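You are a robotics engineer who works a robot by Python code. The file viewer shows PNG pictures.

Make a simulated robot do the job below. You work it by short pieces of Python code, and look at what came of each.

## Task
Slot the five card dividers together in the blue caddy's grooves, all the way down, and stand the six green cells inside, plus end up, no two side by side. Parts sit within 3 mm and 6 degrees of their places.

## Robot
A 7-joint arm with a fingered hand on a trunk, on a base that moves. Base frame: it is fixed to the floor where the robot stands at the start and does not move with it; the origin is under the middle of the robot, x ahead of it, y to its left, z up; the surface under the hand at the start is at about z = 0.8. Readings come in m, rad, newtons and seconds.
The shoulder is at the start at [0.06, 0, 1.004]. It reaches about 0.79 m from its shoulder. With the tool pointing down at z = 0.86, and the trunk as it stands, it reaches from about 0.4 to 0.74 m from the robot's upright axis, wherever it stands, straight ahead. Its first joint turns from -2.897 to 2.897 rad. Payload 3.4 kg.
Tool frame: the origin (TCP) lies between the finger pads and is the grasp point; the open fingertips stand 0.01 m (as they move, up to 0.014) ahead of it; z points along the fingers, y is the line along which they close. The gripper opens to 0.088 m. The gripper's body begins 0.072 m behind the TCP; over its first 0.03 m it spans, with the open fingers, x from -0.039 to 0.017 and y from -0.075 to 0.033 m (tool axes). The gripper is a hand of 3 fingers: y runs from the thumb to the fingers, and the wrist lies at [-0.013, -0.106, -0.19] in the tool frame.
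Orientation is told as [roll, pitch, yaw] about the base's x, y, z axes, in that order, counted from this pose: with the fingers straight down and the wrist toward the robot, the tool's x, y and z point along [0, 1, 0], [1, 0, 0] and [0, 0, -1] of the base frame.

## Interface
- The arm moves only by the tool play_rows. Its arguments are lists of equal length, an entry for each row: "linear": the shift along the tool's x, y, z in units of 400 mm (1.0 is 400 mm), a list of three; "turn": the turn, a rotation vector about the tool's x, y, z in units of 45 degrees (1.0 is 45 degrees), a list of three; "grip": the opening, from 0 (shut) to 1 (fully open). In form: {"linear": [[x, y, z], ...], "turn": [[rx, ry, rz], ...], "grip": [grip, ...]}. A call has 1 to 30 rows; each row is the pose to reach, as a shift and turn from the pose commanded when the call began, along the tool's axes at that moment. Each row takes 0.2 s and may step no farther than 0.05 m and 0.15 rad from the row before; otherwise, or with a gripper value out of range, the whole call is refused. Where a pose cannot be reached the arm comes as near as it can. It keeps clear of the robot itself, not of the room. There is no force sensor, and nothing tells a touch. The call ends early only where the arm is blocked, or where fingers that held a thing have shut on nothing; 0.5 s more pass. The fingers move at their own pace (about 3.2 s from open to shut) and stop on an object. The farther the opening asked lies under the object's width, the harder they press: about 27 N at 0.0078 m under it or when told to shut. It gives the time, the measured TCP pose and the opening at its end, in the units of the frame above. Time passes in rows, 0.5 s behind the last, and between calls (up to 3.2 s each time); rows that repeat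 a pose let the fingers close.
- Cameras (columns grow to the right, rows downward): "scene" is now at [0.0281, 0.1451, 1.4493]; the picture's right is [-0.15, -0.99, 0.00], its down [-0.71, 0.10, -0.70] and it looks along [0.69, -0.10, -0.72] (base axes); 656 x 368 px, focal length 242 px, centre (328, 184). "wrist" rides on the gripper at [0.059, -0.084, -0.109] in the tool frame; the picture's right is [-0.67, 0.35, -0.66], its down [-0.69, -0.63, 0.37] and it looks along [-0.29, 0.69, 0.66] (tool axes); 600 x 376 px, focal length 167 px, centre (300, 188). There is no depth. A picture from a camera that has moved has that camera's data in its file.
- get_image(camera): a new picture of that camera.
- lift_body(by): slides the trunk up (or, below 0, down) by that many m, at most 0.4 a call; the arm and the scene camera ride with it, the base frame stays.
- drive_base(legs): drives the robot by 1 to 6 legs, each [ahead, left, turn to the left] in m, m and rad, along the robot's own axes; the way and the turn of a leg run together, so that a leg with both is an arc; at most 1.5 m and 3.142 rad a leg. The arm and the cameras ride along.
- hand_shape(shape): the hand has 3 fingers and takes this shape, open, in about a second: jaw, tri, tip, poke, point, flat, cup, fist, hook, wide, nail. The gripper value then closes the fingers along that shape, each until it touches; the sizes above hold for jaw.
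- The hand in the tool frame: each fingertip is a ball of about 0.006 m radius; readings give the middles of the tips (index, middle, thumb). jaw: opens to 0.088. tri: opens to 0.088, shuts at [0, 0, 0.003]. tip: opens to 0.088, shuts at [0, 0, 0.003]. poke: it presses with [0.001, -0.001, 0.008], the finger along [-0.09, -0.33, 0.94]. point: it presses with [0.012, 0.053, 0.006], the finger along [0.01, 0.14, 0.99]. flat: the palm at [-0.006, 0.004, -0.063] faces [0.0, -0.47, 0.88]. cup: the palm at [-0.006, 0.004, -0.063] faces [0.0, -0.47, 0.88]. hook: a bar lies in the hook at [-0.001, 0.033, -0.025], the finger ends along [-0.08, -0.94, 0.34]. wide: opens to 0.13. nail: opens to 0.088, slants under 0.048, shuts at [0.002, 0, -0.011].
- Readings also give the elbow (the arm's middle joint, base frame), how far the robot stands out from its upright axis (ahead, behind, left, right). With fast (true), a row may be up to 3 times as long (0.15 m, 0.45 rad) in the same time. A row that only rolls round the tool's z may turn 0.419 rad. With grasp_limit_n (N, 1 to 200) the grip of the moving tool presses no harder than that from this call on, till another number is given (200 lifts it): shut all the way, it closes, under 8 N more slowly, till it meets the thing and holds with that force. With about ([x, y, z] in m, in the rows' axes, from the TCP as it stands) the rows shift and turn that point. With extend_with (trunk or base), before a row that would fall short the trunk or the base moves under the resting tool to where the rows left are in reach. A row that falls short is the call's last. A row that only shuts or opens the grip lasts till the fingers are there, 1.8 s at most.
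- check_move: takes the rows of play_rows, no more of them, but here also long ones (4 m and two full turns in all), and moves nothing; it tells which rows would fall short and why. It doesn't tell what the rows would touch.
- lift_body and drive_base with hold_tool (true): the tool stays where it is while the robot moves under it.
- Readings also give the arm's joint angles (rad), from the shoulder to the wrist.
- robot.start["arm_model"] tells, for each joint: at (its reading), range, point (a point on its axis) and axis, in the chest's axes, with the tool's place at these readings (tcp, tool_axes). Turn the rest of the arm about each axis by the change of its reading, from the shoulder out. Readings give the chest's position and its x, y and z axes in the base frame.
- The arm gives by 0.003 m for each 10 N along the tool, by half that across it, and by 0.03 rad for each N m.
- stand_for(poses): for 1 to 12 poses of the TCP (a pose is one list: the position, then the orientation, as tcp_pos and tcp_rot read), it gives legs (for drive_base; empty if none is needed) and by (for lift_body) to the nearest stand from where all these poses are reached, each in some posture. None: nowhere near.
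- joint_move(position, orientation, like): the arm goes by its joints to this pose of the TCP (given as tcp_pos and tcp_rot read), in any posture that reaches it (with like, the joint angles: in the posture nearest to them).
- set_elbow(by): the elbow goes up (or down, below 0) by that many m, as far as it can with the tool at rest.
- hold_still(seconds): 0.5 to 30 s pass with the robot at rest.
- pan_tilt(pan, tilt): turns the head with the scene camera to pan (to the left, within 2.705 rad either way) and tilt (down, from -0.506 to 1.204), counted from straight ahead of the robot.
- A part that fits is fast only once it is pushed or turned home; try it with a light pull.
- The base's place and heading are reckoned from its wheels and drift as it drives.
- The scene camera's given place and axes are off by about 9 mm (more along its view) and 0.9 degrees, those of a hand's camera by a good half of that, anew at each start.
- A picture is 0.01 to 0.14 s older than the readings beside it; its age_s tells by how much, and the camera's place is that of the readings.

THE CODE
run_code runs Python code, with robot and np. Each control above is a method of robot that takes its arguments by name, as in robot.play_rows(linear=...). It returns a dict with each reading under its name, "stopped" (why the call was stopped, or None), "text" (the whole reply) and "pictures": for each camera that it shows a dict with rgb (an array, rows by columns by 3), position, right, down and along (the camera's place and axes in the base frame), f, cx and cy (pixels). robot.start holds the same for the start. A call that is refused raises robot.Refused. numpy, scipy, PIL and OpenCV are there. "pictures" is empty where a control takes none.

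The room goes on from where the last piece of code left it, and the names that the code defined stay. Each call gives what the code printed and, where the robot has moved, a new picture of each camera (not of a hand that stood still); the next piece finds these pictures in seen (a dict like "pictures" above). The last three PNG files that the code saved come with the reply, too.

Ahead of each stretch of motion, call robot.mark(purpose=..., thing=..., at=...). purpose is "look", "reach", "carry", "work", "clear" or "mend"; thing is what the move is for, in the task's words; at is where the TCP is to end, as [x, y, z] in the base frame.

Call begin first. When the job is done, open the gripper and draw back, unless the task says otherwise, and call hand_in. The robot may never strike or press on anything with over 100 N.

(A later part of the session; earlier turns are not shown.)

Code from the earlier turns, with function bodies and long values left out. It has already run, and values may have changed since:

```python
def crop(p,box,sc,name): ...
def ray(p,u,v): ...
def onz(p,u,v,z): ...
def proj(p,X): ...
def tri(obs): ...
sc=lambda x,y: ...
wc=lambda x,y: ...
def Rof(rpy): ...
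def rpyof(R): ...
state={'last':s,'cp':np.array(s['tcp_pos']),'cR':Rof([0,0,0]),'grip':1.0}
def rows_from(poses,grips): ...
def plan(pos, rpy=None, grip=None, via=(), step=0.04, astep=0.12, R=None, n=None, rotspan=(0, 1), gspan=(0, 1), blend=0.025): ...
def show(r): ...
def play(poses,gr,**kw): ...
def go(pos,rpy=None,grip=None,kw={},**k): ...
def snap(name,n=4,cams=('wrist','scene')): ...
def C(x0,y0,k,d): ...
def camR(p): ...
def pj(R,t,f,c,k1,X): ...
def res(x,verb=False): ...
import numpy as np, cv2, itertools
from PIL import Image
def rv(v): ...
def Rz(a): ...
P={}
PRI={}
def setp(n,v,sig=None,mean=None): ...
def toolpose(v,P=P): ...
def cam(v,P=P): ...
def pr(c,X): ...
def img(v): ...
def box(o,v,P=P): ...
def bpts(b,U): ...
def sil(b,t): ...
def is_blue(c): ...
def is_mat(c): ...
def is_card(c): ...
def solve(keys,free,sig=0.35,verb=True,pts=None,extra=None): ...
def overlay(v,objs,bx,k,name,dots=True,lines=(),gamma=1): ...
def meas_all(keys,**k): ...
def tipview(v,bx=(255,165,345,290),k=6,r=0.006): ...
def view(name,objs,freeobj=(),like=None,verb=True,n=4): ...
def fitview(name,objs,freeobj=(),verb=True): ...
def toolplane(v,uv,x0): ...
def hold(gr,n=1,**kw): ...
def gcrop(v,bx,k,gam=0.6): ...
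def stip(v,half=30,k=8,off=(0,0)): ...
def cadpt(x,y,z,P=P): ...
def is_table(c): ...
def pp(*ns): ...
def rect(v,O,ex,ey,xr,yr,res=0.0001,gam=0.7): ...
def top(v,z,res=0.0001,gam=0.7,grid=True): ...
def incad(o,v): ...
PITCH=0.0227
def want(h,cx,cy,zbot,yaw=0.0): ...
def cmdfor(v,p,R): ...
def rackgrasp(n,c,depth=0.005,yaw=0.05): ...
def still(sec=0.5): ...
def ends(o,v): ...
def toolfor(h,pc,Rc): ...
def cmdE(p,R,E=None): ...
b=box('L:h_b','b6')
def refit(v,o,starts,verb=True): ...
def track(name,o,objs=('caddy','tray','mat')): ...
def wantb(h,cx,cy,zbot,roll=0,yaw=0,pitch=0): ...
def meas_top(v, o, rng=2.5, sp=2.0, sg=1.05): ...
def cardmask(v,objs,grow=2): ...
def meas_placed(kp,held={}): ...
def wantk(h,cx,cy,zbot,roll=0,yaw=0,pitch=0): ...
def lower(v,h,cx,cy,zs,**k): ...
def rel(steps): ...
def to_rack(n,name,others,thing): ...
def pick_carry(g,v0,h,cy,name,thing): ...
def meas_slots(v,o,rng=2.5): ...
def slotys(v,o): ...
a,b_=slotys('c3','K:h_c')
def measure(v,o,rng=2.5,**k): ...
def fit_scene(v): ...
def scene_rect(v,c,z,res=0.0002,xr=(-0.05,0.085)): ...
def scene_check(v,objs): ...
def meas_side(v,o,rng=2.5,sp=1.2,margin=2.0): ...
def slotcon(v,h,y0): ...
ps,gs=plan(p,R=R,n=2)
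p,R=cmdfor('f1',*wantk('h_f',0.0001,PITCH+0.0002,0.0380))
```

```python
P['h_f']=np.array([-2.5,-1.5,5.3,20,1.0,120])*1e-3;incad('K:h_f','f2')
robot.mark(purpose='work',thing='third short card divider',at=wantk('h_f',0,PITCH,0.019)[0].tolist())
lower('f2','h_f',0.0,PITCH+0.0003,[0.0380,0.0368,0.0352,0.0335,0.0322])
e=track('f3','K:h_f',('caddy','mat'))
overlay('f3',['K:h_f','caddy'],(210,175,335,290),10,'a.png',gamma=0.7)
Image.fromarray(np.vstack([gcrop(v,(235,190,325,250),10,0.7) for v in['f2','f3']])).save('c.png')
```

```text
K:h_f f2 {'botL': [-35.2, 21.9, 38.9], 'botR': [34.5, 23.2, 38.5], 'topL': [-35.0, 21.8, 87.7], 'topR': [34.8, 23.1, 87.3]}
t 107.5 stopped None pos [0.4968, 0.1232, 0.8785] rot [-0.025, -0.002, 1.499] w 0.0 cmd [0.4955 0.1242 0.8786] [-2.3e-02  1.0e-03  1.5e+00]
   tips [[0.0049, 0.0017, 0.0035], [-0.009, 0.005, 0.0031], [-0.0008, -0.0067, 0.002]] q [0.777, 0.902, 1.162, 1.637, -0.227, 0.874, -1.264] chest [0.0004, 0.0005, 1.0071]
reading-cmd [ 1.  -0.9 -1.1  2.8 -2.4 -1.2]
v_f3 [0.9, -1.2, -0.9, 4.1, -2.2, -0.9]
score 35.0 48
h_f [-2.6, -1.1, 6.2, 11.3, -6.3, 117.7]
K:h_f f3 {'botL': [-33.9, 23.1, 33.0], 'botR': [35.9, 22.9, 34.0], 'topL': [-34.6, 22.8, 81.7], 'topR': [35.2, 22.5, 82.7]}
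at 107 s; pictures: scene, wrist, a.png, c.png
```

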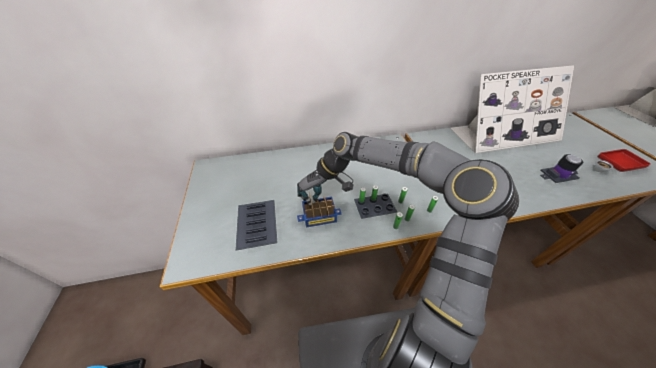

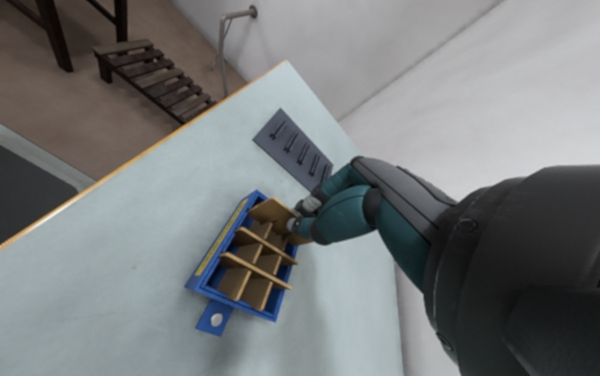

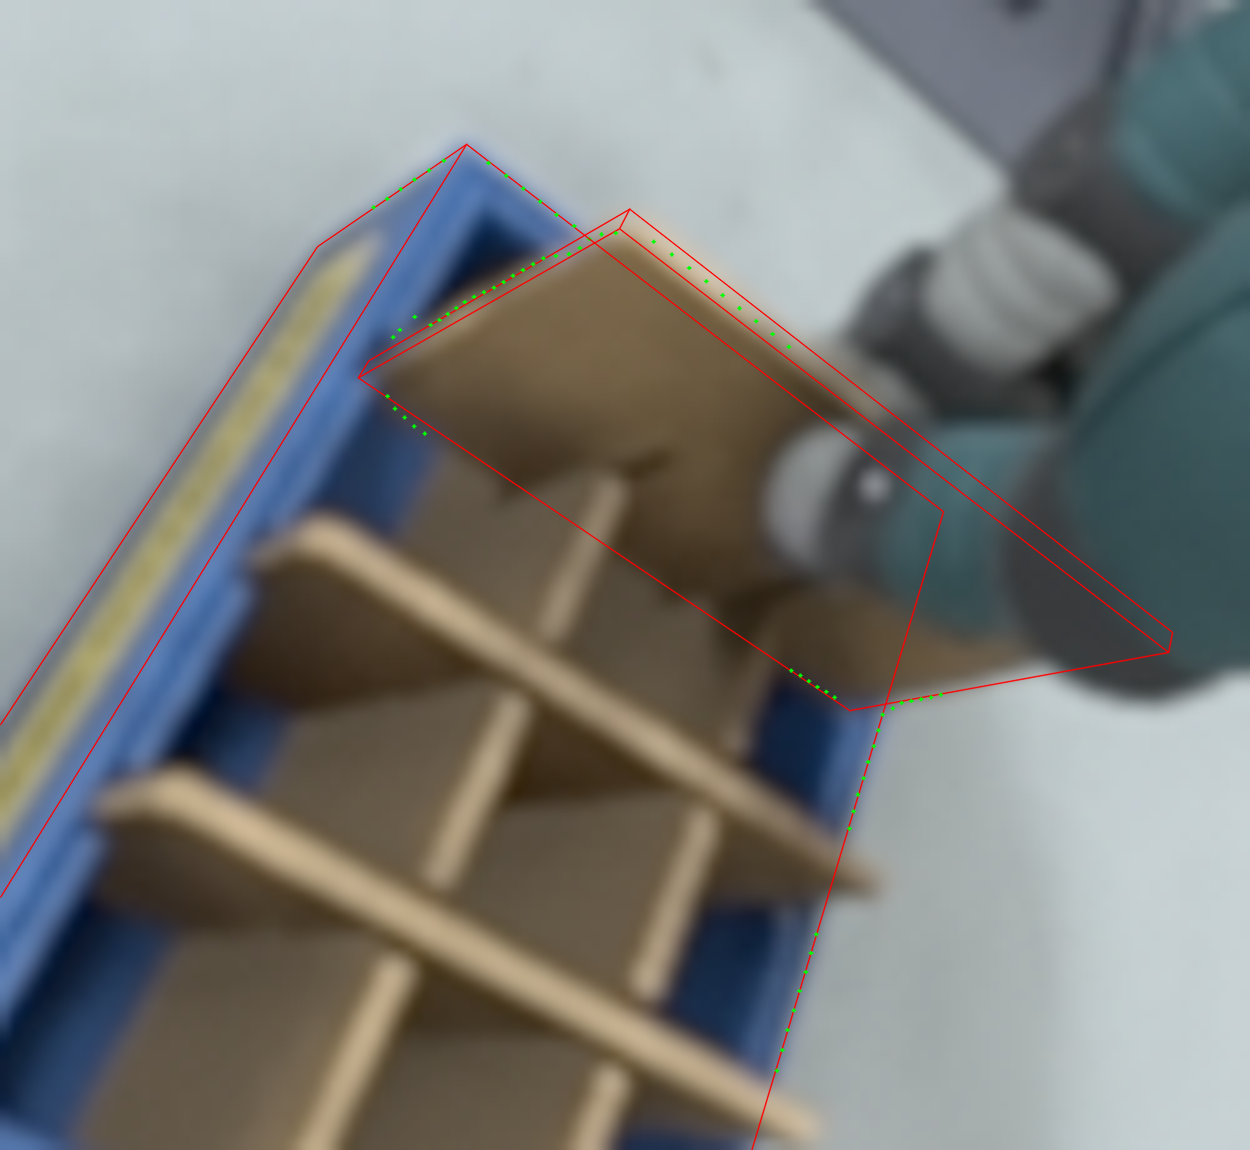

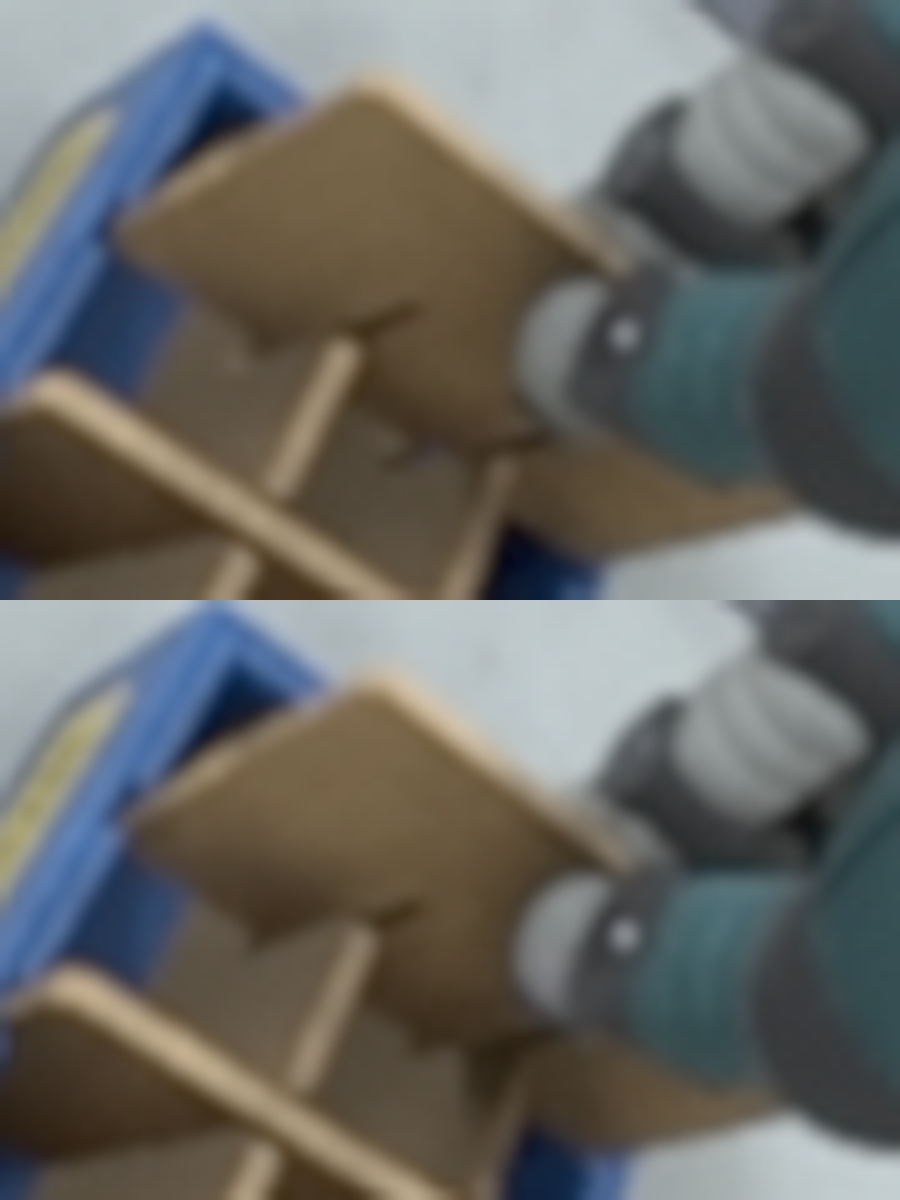

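```python
rel([(-0.9,0,0.6),(-0.9,0,0),(-0.9,0,-1.7),(-0.9,0,-3.5)])
e=track('f4','K:h_f',('caddy','mat'))
overlay('f4',['K:h_f','caddy'],(210,175,335,290),10,'a.png',gamma=0.7)
```

```text
t 108.6 stopped None pos [0.4962, 0.1239, 0.8768] rot [-0.029, -0.003, 1.499] w 0.0 cmd [0.4946 0.1242 0.8751] [-2.3e-02  1.0e-03  1.5e+00]
   tips [[0.0049, 0.0017, 0.0035], [-0.0087, 0.0041, 0.0015], [-0.0008, -0.0067, 0.002]] q [0.775, 0.902, 1.161, 1.642, -0.227, 0.866, -1.264] chest [0.0003, 0.0004, 1.0071]
reading-cmd [ 1.1 -0.4  1.6  3.6 -6.4 -1.2]
v_f4 [1.1, -0.2, 1.3, 4.5, -4.4, -1.9]
score 34.4 48
h_f [-2.0, -1.7, 7.0, 7.8, 22.8, 116.0]
K:h_f f4 {'botL': [-33.8, 23.3, 32.4], 'botR': [36.0, 22.8, 33.7], 'topL': [-34.7, 24.4, 81.2], 'topR': [35.1, 23.9, 82.4]}
at 109 s; pictures: scene, wrist, a.png
```

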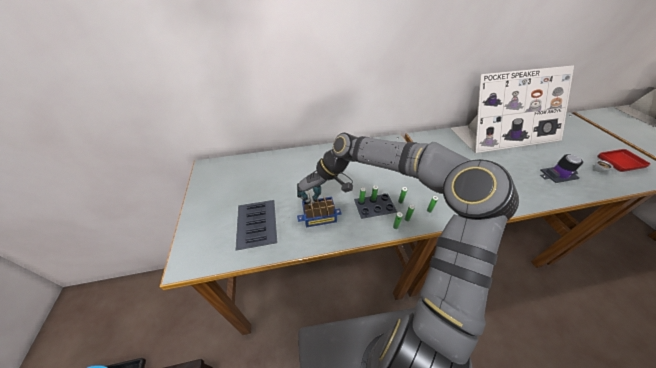

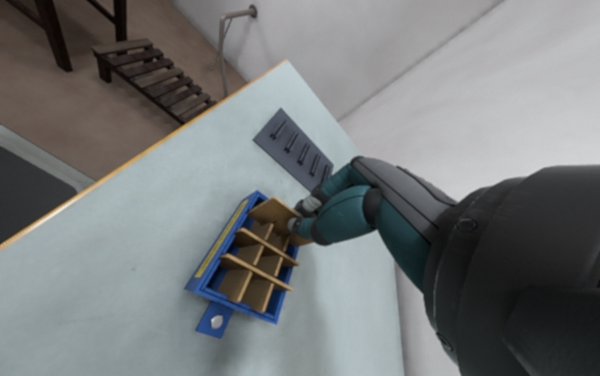

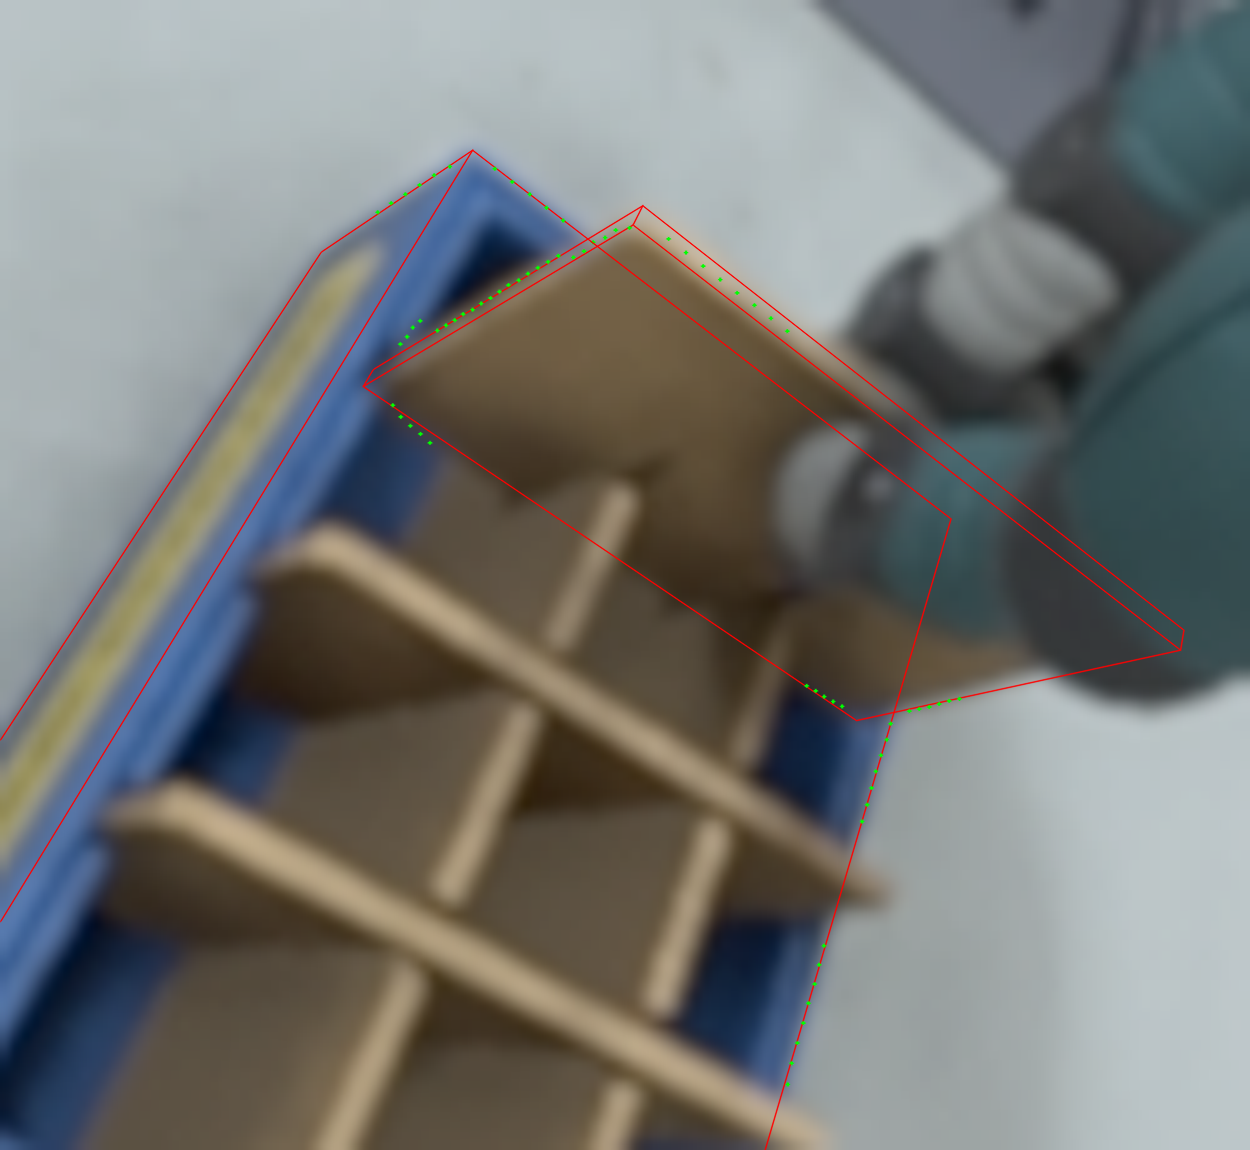

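```python
import inspect
print(state['cp'], rpyof(state['cR']), state['grip'])
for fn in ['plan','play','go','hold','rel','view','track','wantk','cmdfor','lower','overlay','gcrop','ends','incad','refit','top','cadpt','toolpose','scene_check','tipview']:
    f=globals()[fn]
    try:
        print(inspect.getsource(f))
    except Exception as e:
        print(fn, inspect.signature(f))
print({k:np.round(v,4) for k,v in P.items() if not k.startswith('v_')})
```

```text
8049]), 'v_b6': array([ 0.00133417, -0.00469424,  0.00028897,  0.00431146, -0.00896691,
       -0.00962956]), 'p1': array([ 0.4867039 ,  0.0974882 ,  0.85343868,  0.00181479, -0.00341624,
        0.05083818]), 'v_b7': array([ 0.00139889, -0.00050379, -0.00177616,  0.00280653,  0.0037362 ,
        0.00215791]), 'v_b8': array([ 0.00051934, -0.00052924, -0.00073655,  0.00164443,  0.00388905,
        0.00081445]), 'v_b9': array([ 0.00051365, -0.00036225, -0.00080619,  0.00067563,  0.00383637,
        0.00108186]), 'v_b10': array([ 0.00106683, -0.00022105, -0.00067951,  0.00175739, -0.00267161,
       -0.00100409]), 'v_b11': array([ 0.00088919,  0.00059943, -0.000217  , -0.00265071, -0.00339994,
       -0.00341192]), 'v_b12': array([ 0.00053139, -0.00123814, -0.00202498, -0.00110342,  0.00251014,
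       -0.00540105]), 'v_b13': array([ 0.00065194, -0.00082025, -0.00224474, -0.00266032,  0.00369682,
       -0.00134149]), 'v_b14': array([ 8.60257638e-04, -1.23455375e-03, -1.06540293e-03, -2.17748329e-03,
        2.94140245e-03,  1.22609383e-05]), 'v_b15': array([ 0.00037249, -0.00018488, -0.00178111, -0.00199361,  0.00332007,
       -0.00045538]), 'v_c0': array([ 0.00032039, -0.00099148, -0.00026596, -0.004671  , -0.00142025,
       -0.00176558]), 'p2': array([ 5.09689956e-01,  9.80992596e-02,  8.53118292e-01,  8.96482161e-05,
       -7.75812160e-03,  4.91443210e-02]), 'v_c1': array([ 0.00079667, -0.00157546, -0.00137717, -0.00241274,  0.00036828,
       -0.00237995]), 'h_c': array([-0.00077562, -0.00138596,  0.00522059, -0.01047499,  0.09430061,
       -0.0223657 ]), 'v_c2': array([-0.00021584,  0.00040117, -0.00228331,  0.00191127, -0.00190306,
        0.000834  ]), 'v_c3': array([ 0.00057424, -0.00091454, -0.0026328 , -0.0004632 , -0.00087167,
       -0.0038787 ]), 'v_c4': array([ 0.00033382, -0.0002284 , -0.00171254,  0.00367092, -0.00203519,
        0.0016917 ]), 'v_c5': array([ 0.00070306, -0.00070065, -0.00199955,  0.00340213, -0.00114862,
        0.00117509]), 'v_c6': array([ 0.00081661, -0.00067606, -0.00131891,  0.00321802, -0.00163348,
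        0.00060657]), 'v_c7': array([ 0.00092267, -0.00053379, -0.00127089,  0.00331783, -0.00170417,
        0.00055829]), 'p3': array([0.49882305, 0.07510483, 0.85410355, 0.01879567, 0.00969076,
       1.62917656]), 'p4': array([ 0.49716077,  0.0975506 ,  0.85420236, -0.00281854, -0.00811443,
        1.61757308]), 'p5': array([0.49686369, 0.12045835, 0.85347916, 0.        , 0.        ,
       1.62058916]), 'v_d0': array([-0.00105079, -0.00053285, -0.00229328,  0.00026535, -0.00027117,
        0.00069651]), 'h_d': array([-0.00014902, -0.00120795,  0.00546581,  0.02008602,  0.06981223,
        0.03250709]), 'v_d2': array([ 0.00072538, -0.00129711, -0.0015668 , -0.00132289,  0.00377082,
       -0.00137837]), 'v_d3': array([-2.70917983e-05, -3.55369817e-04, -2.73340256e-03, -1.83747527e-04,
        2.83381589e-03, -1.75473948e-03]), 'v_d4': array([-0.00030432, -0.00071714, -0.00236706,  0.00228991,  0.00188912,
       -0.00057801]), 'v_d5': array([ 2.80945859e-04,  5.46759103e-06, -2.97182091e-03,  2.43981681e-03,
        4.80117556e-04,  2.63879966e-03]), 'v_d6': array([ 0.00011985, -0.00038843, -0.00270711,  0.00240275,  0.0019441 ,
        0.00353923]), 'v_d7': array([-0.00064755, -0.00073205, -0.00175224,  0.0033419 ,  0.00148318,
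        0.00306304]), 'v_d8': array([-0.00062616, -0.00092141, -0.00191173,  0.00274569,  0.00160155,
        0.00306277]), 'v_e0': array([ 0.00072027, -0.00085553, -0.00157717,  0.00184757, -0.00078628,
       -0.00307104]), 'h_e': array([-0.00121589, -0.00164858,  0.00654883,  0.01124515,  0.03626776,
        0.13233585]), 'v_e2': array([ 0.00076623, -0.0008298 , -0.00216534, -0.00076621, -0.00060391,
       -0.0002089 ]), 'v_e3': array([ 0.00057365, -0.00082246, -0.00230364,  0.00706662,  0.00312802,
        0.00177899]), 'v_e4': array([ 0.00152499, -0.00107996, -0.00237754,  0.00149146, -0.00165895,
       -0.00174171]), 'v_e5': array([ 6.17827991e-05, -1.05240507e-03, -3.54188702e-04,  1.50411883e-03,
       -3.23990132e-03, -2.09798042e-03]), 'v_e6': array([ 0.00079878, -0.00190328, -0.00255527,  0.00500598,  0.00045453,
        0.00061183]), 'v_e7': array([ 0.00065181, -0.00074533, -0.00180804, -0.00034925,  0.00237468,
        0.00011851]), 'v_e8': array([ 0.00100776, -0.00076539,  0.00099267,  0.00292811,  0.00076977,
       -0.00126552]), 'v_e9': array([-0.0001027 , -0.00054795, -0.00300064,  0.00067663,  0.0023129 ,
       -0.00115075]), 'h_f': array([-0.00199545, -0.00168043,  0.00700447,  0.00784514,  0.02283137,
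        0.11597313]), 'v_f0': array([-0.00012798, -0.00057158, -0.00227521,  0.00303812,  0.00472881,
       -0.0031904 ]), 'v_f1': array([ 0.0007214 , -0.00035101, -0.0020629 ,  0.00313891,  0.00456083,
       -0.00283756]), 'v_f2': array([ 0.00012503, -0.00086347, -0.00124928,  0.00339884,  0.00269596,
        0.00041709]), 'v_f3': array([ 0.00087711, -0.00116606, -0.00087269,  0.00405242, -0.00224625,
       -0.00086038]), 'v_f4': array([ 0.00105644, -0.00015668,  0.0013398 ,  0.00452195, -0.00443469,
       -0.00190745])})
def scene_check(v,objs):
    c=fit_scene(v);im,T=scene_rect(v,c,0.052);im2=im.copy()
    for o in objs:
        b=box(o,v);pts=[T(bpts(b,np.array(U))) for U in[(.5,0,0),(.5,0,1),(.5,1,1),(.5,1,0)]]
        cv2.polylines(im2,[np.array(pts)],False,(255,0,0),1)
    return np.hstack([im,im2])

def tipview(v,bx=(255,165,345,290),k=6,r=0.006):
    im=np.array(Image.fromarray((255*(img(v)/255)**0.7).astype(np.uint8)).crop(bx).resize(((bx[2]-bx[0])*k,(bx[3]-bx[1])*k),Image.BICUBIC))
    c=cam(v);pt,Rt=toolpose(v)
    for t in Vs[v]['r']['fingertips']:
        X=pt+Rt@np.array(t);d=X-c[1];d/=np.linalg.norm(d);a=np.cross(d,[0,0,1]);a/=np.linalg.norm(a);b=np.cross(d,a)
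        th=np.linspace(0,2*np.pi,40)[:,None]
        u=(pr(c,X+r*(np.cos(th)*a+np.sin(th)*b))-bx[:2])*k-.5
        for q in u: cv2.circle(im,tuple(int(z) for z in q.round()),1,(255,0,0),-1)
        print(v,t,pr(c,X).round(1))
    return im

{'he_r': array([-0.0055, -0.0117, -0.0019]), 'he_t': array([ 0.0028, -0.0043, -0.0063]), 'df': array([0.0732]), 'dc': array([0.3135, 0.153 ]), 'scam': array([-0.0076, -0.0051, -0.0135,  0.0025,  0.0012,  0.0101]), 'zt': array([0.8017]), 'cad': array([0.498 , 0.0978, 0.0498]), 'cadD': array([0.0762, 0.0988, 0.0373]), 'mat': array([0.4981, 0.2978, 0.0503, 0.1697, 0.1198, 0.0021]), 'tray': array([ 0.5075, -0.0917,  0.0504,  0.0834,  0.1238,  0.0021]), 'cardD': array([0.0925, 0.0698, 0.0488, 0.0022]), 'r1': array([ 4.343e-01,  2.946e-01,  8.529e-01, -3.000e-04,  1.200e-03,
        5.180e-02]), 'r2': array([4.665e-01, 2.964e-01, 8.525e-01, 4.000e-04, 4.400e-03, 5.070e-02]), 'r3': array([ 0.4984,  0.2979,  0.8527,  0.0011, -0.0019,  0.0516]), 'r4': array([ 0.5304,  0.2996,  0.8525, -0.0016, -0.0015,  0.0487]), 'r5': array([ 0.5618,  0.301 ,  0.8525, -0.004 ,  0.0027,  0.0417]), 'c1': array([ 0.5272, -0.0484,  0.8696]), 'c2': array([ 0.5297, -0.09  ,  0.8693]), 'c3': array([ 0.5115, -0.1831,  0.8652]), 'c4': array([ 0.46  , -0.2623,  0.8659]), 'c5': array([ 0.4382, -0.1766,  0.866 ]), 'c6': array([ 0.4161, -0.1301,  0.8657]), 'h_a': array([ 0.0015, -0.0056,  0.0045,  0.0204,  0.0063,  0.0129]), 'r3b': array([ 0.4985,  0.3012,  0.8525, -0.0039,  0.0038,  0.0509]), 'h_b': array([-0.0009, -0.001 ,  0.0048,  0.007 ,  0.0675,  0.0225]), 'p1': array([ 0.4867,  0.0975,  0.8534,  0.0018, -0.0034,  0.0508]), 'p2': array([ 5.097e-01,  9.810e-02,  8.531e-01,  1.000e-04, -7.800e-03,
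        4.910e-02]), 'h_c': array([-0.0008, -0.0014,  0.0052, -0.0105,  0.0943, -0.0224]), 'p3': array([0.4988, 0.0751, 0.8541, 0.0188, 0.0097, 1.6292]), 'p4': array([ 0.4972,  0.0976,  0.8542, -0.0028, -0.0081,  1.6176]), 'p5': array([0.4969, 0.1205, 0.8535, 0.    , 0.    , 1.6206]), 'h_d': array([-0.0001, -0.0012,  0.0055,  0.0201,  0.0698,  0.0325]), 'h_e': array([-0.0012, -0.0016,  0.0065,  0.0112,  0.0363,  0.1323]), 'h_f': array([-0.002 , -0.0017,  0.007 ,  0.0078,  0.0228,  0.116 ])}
at 109 s; pictures: none, as the robot has not moved
```

```python
print(state['cp'], rpyof(state['cR']), state['grip'])
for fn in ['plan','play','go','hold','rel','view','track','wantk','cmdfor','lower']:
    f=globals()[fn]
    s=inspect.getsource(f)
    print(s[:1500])
```

```text
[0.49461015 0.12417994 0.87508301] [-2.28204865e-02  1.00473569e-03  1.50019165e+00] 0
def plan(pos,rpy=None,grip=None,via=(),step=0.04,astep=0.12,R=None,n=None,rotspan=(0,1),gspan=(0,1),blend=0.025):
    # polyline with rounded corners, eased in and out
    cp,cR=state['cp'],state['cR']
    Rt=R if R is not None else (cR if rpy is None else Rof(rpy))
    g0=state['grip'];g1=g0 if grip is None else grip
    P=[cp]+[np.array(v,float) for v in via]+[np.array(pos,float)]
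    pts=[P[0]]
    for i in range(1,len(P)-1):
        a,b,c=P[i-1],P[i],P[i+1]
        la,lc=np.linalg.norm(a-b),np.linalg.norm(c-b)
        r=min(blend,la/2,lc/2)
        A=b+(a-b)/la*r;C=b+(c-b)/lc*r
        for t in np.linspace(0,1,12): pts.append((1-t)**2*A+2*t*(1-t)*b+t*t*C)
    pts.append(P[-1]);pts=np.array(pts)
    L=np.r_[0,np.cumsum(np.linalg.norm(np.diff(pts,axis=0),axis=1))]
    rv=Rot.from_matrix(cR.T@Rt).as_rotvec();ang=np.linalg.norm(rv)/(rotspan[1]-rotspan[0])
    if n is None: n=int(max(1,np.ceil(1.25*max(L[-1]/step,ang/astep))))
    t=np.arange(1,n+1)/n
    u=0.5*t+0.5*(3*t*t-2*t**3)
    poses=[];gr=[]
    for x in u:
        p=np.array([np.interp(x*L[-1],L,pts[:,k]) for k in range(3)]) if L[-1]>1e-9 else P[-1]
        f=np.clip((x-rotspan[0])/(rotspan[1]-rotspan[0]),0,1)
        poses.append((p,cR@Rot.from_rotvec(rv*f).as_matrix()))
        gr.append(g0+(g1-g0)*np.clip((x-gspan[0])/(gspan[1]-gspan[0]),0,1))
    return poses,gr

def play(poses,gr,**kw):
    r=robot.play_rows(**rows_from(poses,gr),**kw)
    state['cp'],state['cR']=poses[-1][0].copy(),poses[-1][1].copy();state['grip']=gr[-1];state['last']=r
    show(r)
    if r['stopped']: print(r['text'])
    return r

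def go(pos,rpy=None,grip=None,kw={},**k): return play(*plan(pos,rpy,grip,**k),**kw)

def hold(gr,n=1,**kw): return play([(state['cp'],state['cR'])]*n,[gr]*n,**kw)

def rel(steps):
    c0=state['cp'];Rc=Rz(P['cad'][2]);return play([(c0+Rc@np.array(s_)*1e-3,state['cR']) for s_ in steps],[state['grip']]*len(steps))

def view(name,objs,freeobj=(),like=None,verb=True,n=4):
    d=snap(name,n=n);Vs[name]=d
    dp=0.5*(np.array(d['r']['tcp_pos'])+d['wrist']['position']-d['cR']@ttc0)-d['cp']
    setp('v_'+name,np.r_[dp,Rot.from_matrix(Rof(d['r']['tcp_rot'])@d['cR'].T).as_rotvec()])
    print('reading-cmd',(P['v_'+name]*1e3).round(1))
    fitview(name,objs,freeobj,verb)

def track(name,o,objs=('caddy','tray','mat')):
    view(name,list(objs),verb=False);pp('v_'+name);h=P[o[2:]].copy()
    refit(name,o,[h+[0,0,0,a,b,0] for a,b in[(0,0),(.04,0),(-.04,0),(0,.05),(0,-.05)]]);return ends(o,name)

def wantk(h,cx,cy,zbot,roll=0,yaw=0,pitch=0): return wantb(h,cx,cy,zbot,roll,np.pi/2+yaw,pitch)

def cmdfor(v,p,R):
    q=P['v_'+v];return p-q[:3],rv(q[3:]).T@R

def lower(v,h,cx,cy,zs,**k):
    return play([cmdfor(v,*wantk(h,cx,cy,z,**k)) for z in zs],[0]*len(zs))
at 109 s; pictures: none, as the robot has not moved
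```

```python
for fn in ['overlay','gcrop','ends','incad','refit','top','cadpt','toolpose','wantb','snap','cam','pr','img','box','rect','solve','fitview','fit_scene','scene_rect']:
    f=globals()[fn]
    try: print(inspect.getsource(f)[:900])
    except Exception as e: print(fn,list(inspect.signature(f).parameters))
Image.fromarray(img('f4')).resize((1500,940),Image.BICUBIC).save('a.png')
Image.fromarray(img('S:f4')).resize((1640,920),Image.BICUBIC).save('b.png')
```

```text
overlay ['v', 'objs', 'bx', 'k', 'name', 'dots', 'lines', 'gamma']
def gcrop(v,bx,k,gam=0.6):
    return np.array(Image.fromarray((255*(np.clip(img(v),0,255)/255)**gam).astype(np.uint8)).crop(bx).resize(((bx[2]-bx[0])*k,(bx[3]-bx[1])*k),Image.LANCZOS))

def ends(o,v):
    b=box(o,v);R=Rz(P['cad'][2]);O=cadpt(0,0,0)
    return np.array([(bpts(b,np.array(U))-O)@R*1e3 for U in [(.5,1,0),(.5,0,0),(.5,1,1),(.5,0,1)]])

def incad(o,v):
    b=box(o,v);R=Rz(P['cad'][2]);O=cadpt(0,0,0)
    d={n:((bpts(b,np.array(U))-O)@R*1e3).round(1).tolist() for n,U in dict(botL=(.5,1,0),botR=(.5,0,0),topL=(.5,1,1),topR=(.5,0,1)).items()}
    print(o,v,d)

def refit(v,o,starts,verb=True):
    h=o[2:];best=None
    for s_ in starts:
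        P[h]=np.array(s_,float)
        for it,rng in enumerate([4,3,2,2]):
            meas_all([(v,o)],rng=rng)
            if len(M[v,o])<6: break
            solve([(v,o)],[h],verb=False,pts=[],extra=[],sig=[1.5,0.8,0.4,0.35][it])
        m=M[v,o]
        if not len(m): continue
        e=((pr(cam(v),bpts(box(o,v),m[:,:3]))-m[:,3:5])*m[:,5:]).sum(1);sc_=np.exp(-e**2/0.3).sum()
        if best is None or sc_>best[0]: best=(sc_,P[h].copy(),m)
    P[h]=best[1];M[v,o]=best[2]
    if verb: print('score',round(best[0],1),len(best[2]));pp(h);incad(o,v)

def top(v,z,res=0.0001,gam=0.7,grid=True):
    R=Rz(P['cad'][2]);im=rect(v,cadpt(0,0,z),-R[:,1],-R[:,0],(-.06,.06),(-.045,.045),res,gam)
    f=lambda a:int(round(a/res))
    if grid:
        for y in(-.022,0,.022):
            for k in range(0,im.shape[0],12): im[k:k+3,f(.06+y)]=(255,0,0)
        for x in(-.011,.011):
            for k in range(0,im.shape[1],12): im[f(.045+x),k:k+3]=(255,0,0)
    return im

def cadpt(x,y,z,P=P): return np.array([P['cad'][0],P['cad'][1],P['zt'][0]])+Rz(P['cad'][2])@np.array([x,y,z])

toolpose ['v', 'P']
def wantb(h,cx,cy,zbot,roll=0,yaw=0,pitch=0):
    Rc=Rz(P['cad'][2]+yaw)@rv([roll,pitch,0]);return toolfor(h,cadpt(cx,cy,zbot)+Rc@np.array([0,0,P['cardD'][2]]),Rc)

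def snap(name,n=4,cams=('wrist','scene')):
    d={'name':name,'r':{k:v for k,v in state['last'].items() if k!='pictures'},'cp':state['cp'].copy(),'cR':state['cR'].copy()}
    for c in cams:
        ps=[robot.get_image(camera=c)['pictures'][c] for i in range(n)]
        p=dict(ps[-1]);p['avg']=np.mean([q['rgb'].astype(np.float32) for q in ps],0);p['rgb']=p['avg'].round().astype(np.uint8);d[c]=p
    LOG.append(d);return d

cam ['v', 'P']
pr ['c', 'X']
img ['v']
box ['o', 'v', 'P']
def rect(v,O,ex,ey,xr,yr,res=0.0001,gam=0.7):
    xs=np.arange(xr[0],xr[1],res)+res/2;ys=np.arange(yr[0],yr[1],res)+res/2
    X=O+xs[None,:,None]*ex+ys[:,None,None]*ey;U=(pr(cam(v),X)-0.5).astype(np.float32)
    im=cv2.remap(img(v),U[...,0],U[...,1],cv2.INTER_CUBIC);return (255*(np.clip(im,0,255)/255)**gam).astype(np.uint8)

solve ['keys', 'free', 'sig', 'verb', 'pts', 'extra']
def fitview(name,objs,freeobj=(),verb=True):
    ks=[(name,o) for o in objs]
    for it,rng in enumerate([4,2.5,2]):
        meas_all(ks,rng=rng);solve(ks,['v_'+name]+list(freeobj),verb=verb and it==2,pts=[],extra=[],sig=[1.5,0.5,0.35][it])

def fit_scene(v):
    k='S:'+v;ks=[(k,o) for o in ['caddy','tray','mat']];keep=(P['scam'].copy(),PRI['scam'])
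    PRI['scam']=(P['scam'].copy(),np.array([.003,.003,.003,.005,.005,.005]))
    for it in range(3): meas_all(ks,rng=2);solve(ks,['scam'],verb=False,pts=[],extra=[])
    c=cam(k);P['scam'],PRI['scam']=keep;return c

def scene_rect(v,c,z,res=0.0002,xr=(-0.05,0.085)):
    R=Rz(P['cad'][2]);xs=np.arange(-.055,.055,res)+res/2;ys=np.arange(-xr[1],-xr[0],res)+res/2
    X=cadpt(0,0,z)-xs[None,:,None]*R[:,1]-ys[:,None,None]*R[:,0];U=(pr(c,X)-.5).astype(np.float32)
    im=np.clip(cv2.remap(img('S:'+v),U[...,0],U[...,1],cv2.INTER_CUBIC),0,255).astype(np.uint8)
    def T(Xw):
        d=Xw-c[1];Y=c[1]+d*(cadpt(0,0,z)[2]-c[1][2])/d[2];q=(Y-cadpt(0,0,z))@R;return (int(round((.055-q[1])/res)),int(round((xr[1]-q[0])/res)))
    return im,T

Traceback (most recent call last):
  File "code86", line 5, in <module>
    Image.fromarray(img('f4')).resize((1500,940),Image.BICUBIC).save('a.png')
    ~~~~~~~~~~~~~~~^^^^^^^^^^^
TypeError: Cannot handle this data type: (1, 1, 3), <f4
at 109 s; pictures: none, as the robot has not moved
```

```python
Image.fromarray(gcrop('f4',(0,0,600,376),2,0.8)).save('a.png')
Image.fromarray(gcrop('f4',(200,150,400,350),5,0.7)).save('c.png')
Image.fromarray(gcrop('S:f4',(0,0,656,368),2,0.9)).save('b.png')
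```

```text
at 109 s; pictures: a.png, c.png, b.png
```

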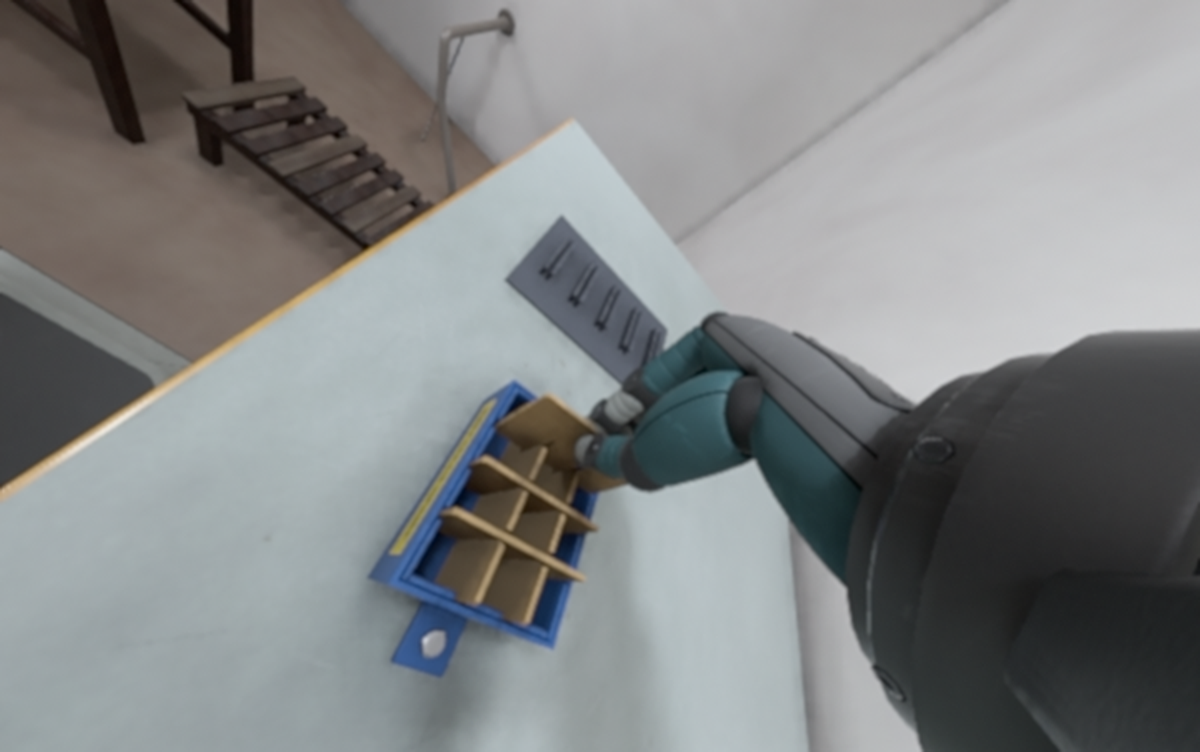

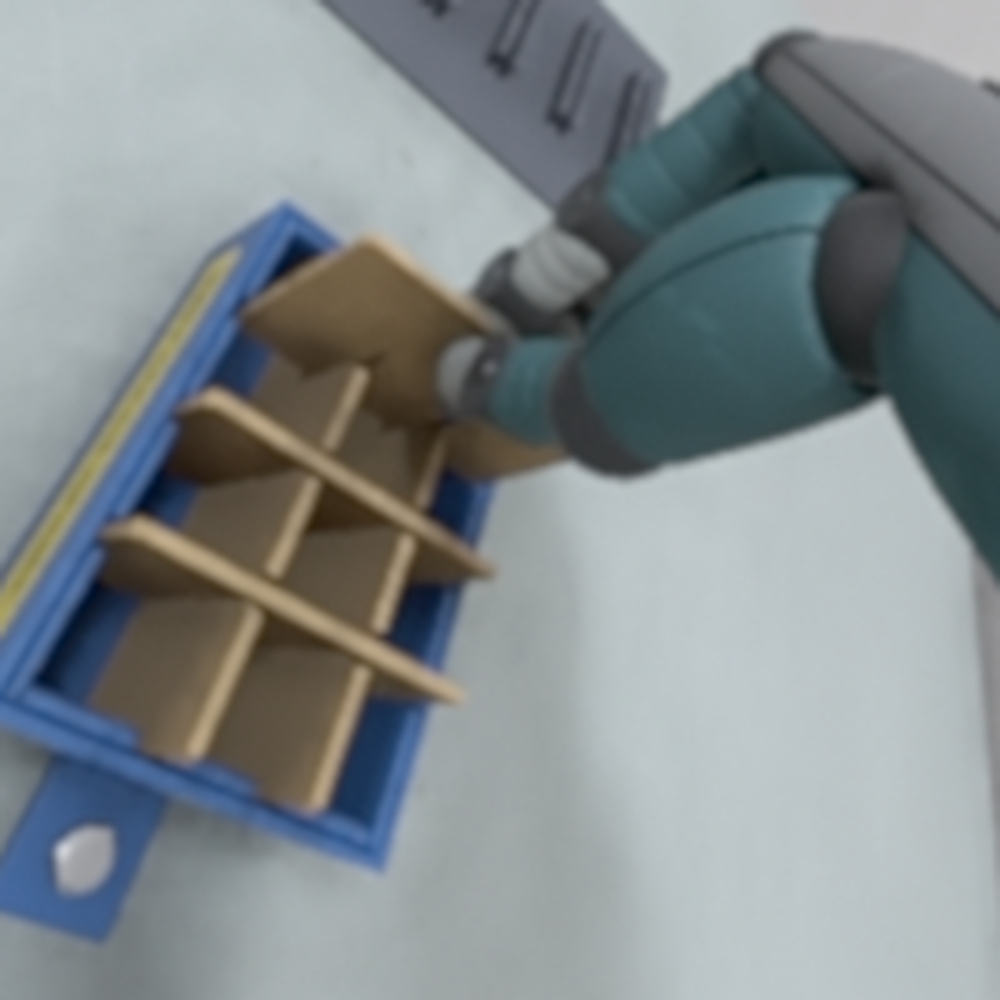

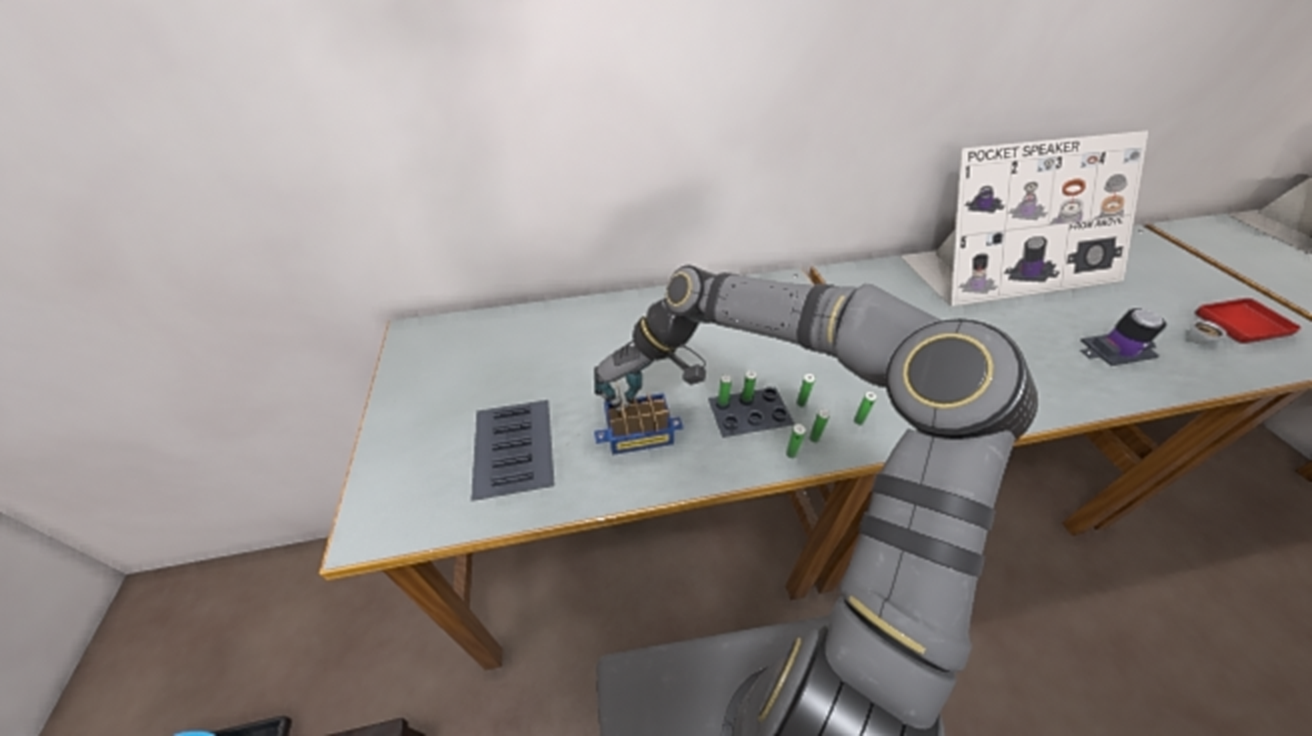

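```python
h=P['h_f'].copy()
setp('v_fr',np.array([0.2,-0.6,-2.4,2.0,3.0,-1.5])*1e-3)
a=cmdfor('fr',*wantk(h,0.0006,0.023,0.0335,roll=-0.04))
b=cmdfor('fr',*wantk(h,-0.0006,0.023,0.0328,roll=-0.05))
for p,R in (a,b): print(p.round(4),rpyof(R).round(3))
robot.mark(purpose='mend',thing='card divider',at=[float(x) for x in b[0]])
play([a,b],[0,0])
e=track('f5','K:h_f',('caddy','mat'))
Image.fromarray(gcrop('f5',(200,150,400,350),5,0.7)).save('c.png')
```

```text
Traceback (most recent call last):
  File "code88", line 3, in <module>
    a=cmdfor('fr',*wantk(h,0.0006,0.023,0.0335,roll=-0.04))
                   ~~~~~^^^^^^^^^^^^^^^^^^^^^^^^^^^^^^^^^^
  File "code54", line 3, in wantk
    def wantk(h,cx,cy,zbot,roll=0,yaw=0,pitch=0): return wantb(h,cx,cy,zbot,roll,np.pi/2+yaw,pitch)
                                                         ~~~~~^^^^^^^^^^^^^^^^^^^^^^^^^^^^^^^^^^^^^
  File "code47", line 4, in wantb
    Rc=Rz(P['cad'][2]+yaw)@rv([roll,pitch,0]);return toolfor(h,cadpt(cx,cy,zbot)+Rc@np.array([0,0,P['cardD'][2]]),Rc)
                                                     ~~~~~~~^^^^^^^^^^^^^^^^^^^^^^^^^^^^^^^^^^^^^^^^^^^^^^^^^^^^^^^^^
  File "code41", line 3, in toolfor
    q=P[h];Rb=Rc@rv(q[3:]).T;return pc-Rb@q[:3],Rb@R0
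      ~^^^
TypeError: unhashable type: 'numpy.ndarray'
at 109 s; pictures: none, as the robot has not moved
```

```python
a=cmdfor('fr',*wantk('h_f',0.0006,0.023,0.0335,roll=-0.04))
b=cmdfor('fr',*wantk('h_f',-0.0006,0.023,0.0328,roll=-0.05))
for p,R in (a,b): print(p.round(4),rpyof(R).round(3))
print(state['cp'].round(4),rpyof(state['cR']).round(3))
```

```text
[0.4941 0.1236 0.8793] [-0.049 -0.026  1.507]
[0.4925 0.1235 0.8786] [-0.059 -0.027  1.508]
[0.4946 0.1242 0.8751] [-2.3e-02  1.0e-03  1.5e+00]
at 109 s; pictures: none, as the robot has not moved
```

```python
P['h_f']=np.array([-2.3,-1.5,6.3,9,8,117])*1e-3
a=cmdfor('fr',*wantk('h_f',0.0006,0.023,0.0335,roll=-0.04))
b=cmdfor('fr',*wantk('h_f',-0.0006,0.023,0.0328,roll=-0.05))
for p,R in (a,b): print(p.round(4),rpyof(R).round(3))
robot.mark(purpose='mend',thing='card divider',at=[float(x) for x in b[0]])
play([a,b],[0,0])
e=track('f5','K:h_f',('caddy','mat'))
Image.fromarray(gcrop('f5',(200,150,400,350),5,0.7)).save('c.png')
```

```text
[0.4943 0.1237 0.88  ] [-0.051 -0.011  1.506]
[0.4926 0.1237 0.8793] [-0.061 -0.013  1.506]
t 109.4 stopped None pos [0.4928, 0.1233, 0.8763] rot [-0.057, -0.009, 1.509] w 0.0 cmd [0.4926 0.1237 0.8793] [-0.061 -0.013  1.506]
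   tips [[0.0049, 0.0017, 0.0035], [-0.0093, 0.0045, 0.0028], [-0.0008, -0.0067, 0.002]] q [0.81, 0.892, 1.182, 1.688, -0.229, 0.831, -1.286] chest [0.0006, 0.0005, 1.0069]
reading-cmd [ 0.3 -0.8 -2.6 -3.3  4.5  3.3]
v_f5 [-0.2, -0.7, -3.3, -1.8, 6.0, 2.3]
score 34.1 42
h_f [-2.2, -0.9, 5.6, -85.4, -22.2, 94.8]
K:h_f f5 {'botL': [-31.5, 24.8, 26.6], 'botR': [37.5, 23.5, 36.5], 'topL': [-38.5, 23.8, 74.9], 'topR': [30.6, 22.5, 84.8]}
at 109 s; pictures: scene, wrist, c.png
```

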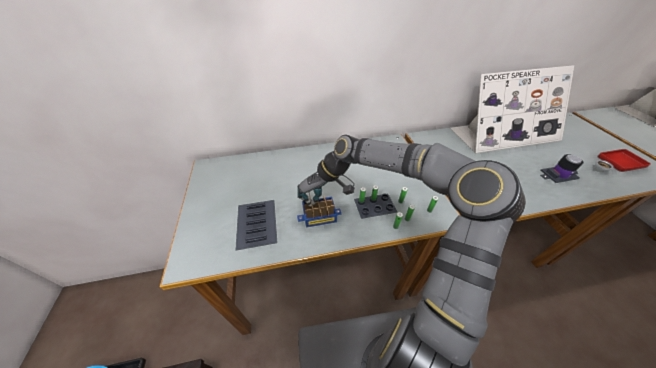

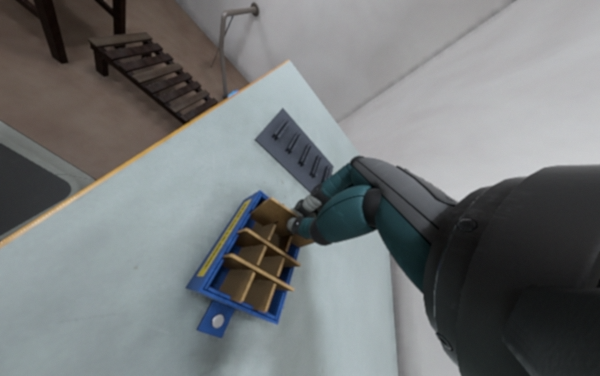

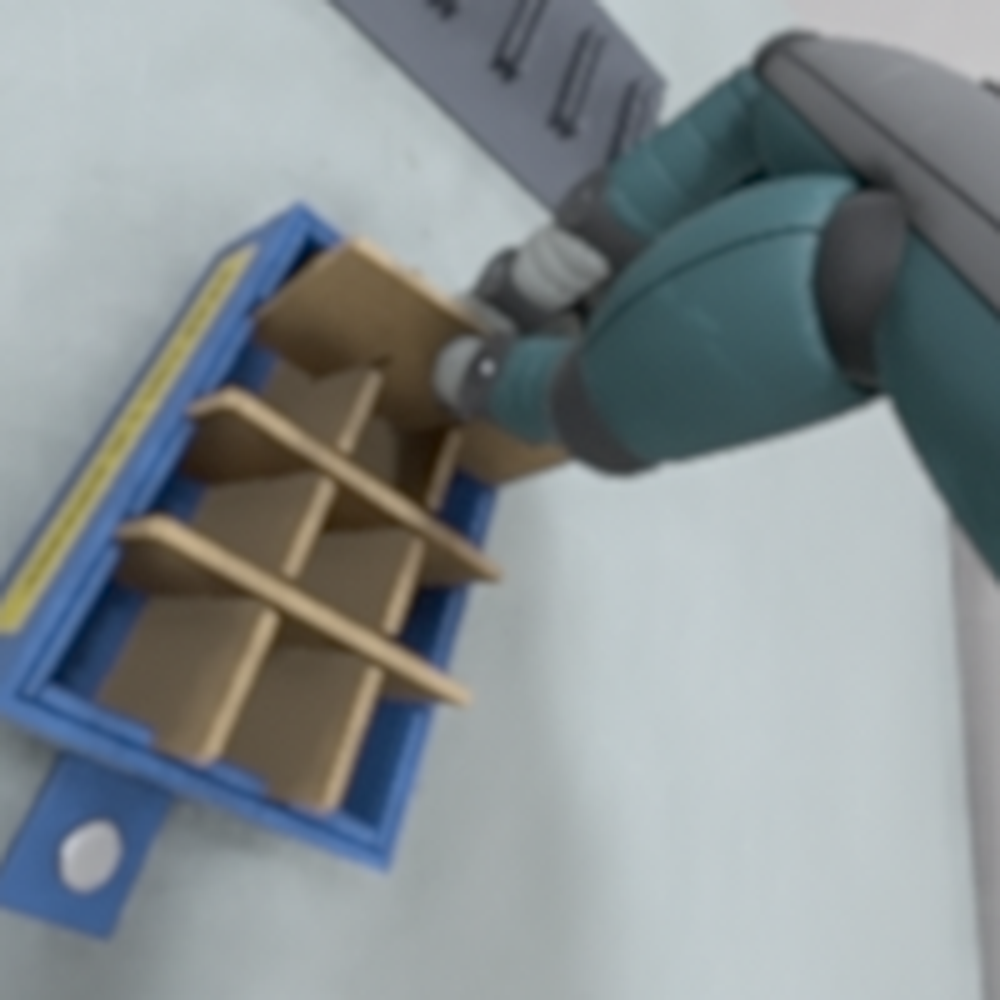

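```python
overlay('f5',['K:h_f','K:p5'],(225,185,325,265),12,'a.png',gamma=0.6)
Image.fromarray(gcrop('f5',(225,185,325,265),12,0.6)).save('b.png')
Image.fromarray(np.hstack([gcrop('f4',(225,188,285,268),12,0.6),gcrop('f5',(228,188,288,268),12,0.6)])).save('c.png')
```

```text
at 109 s; pictures: a.png, b.png, c.png
```

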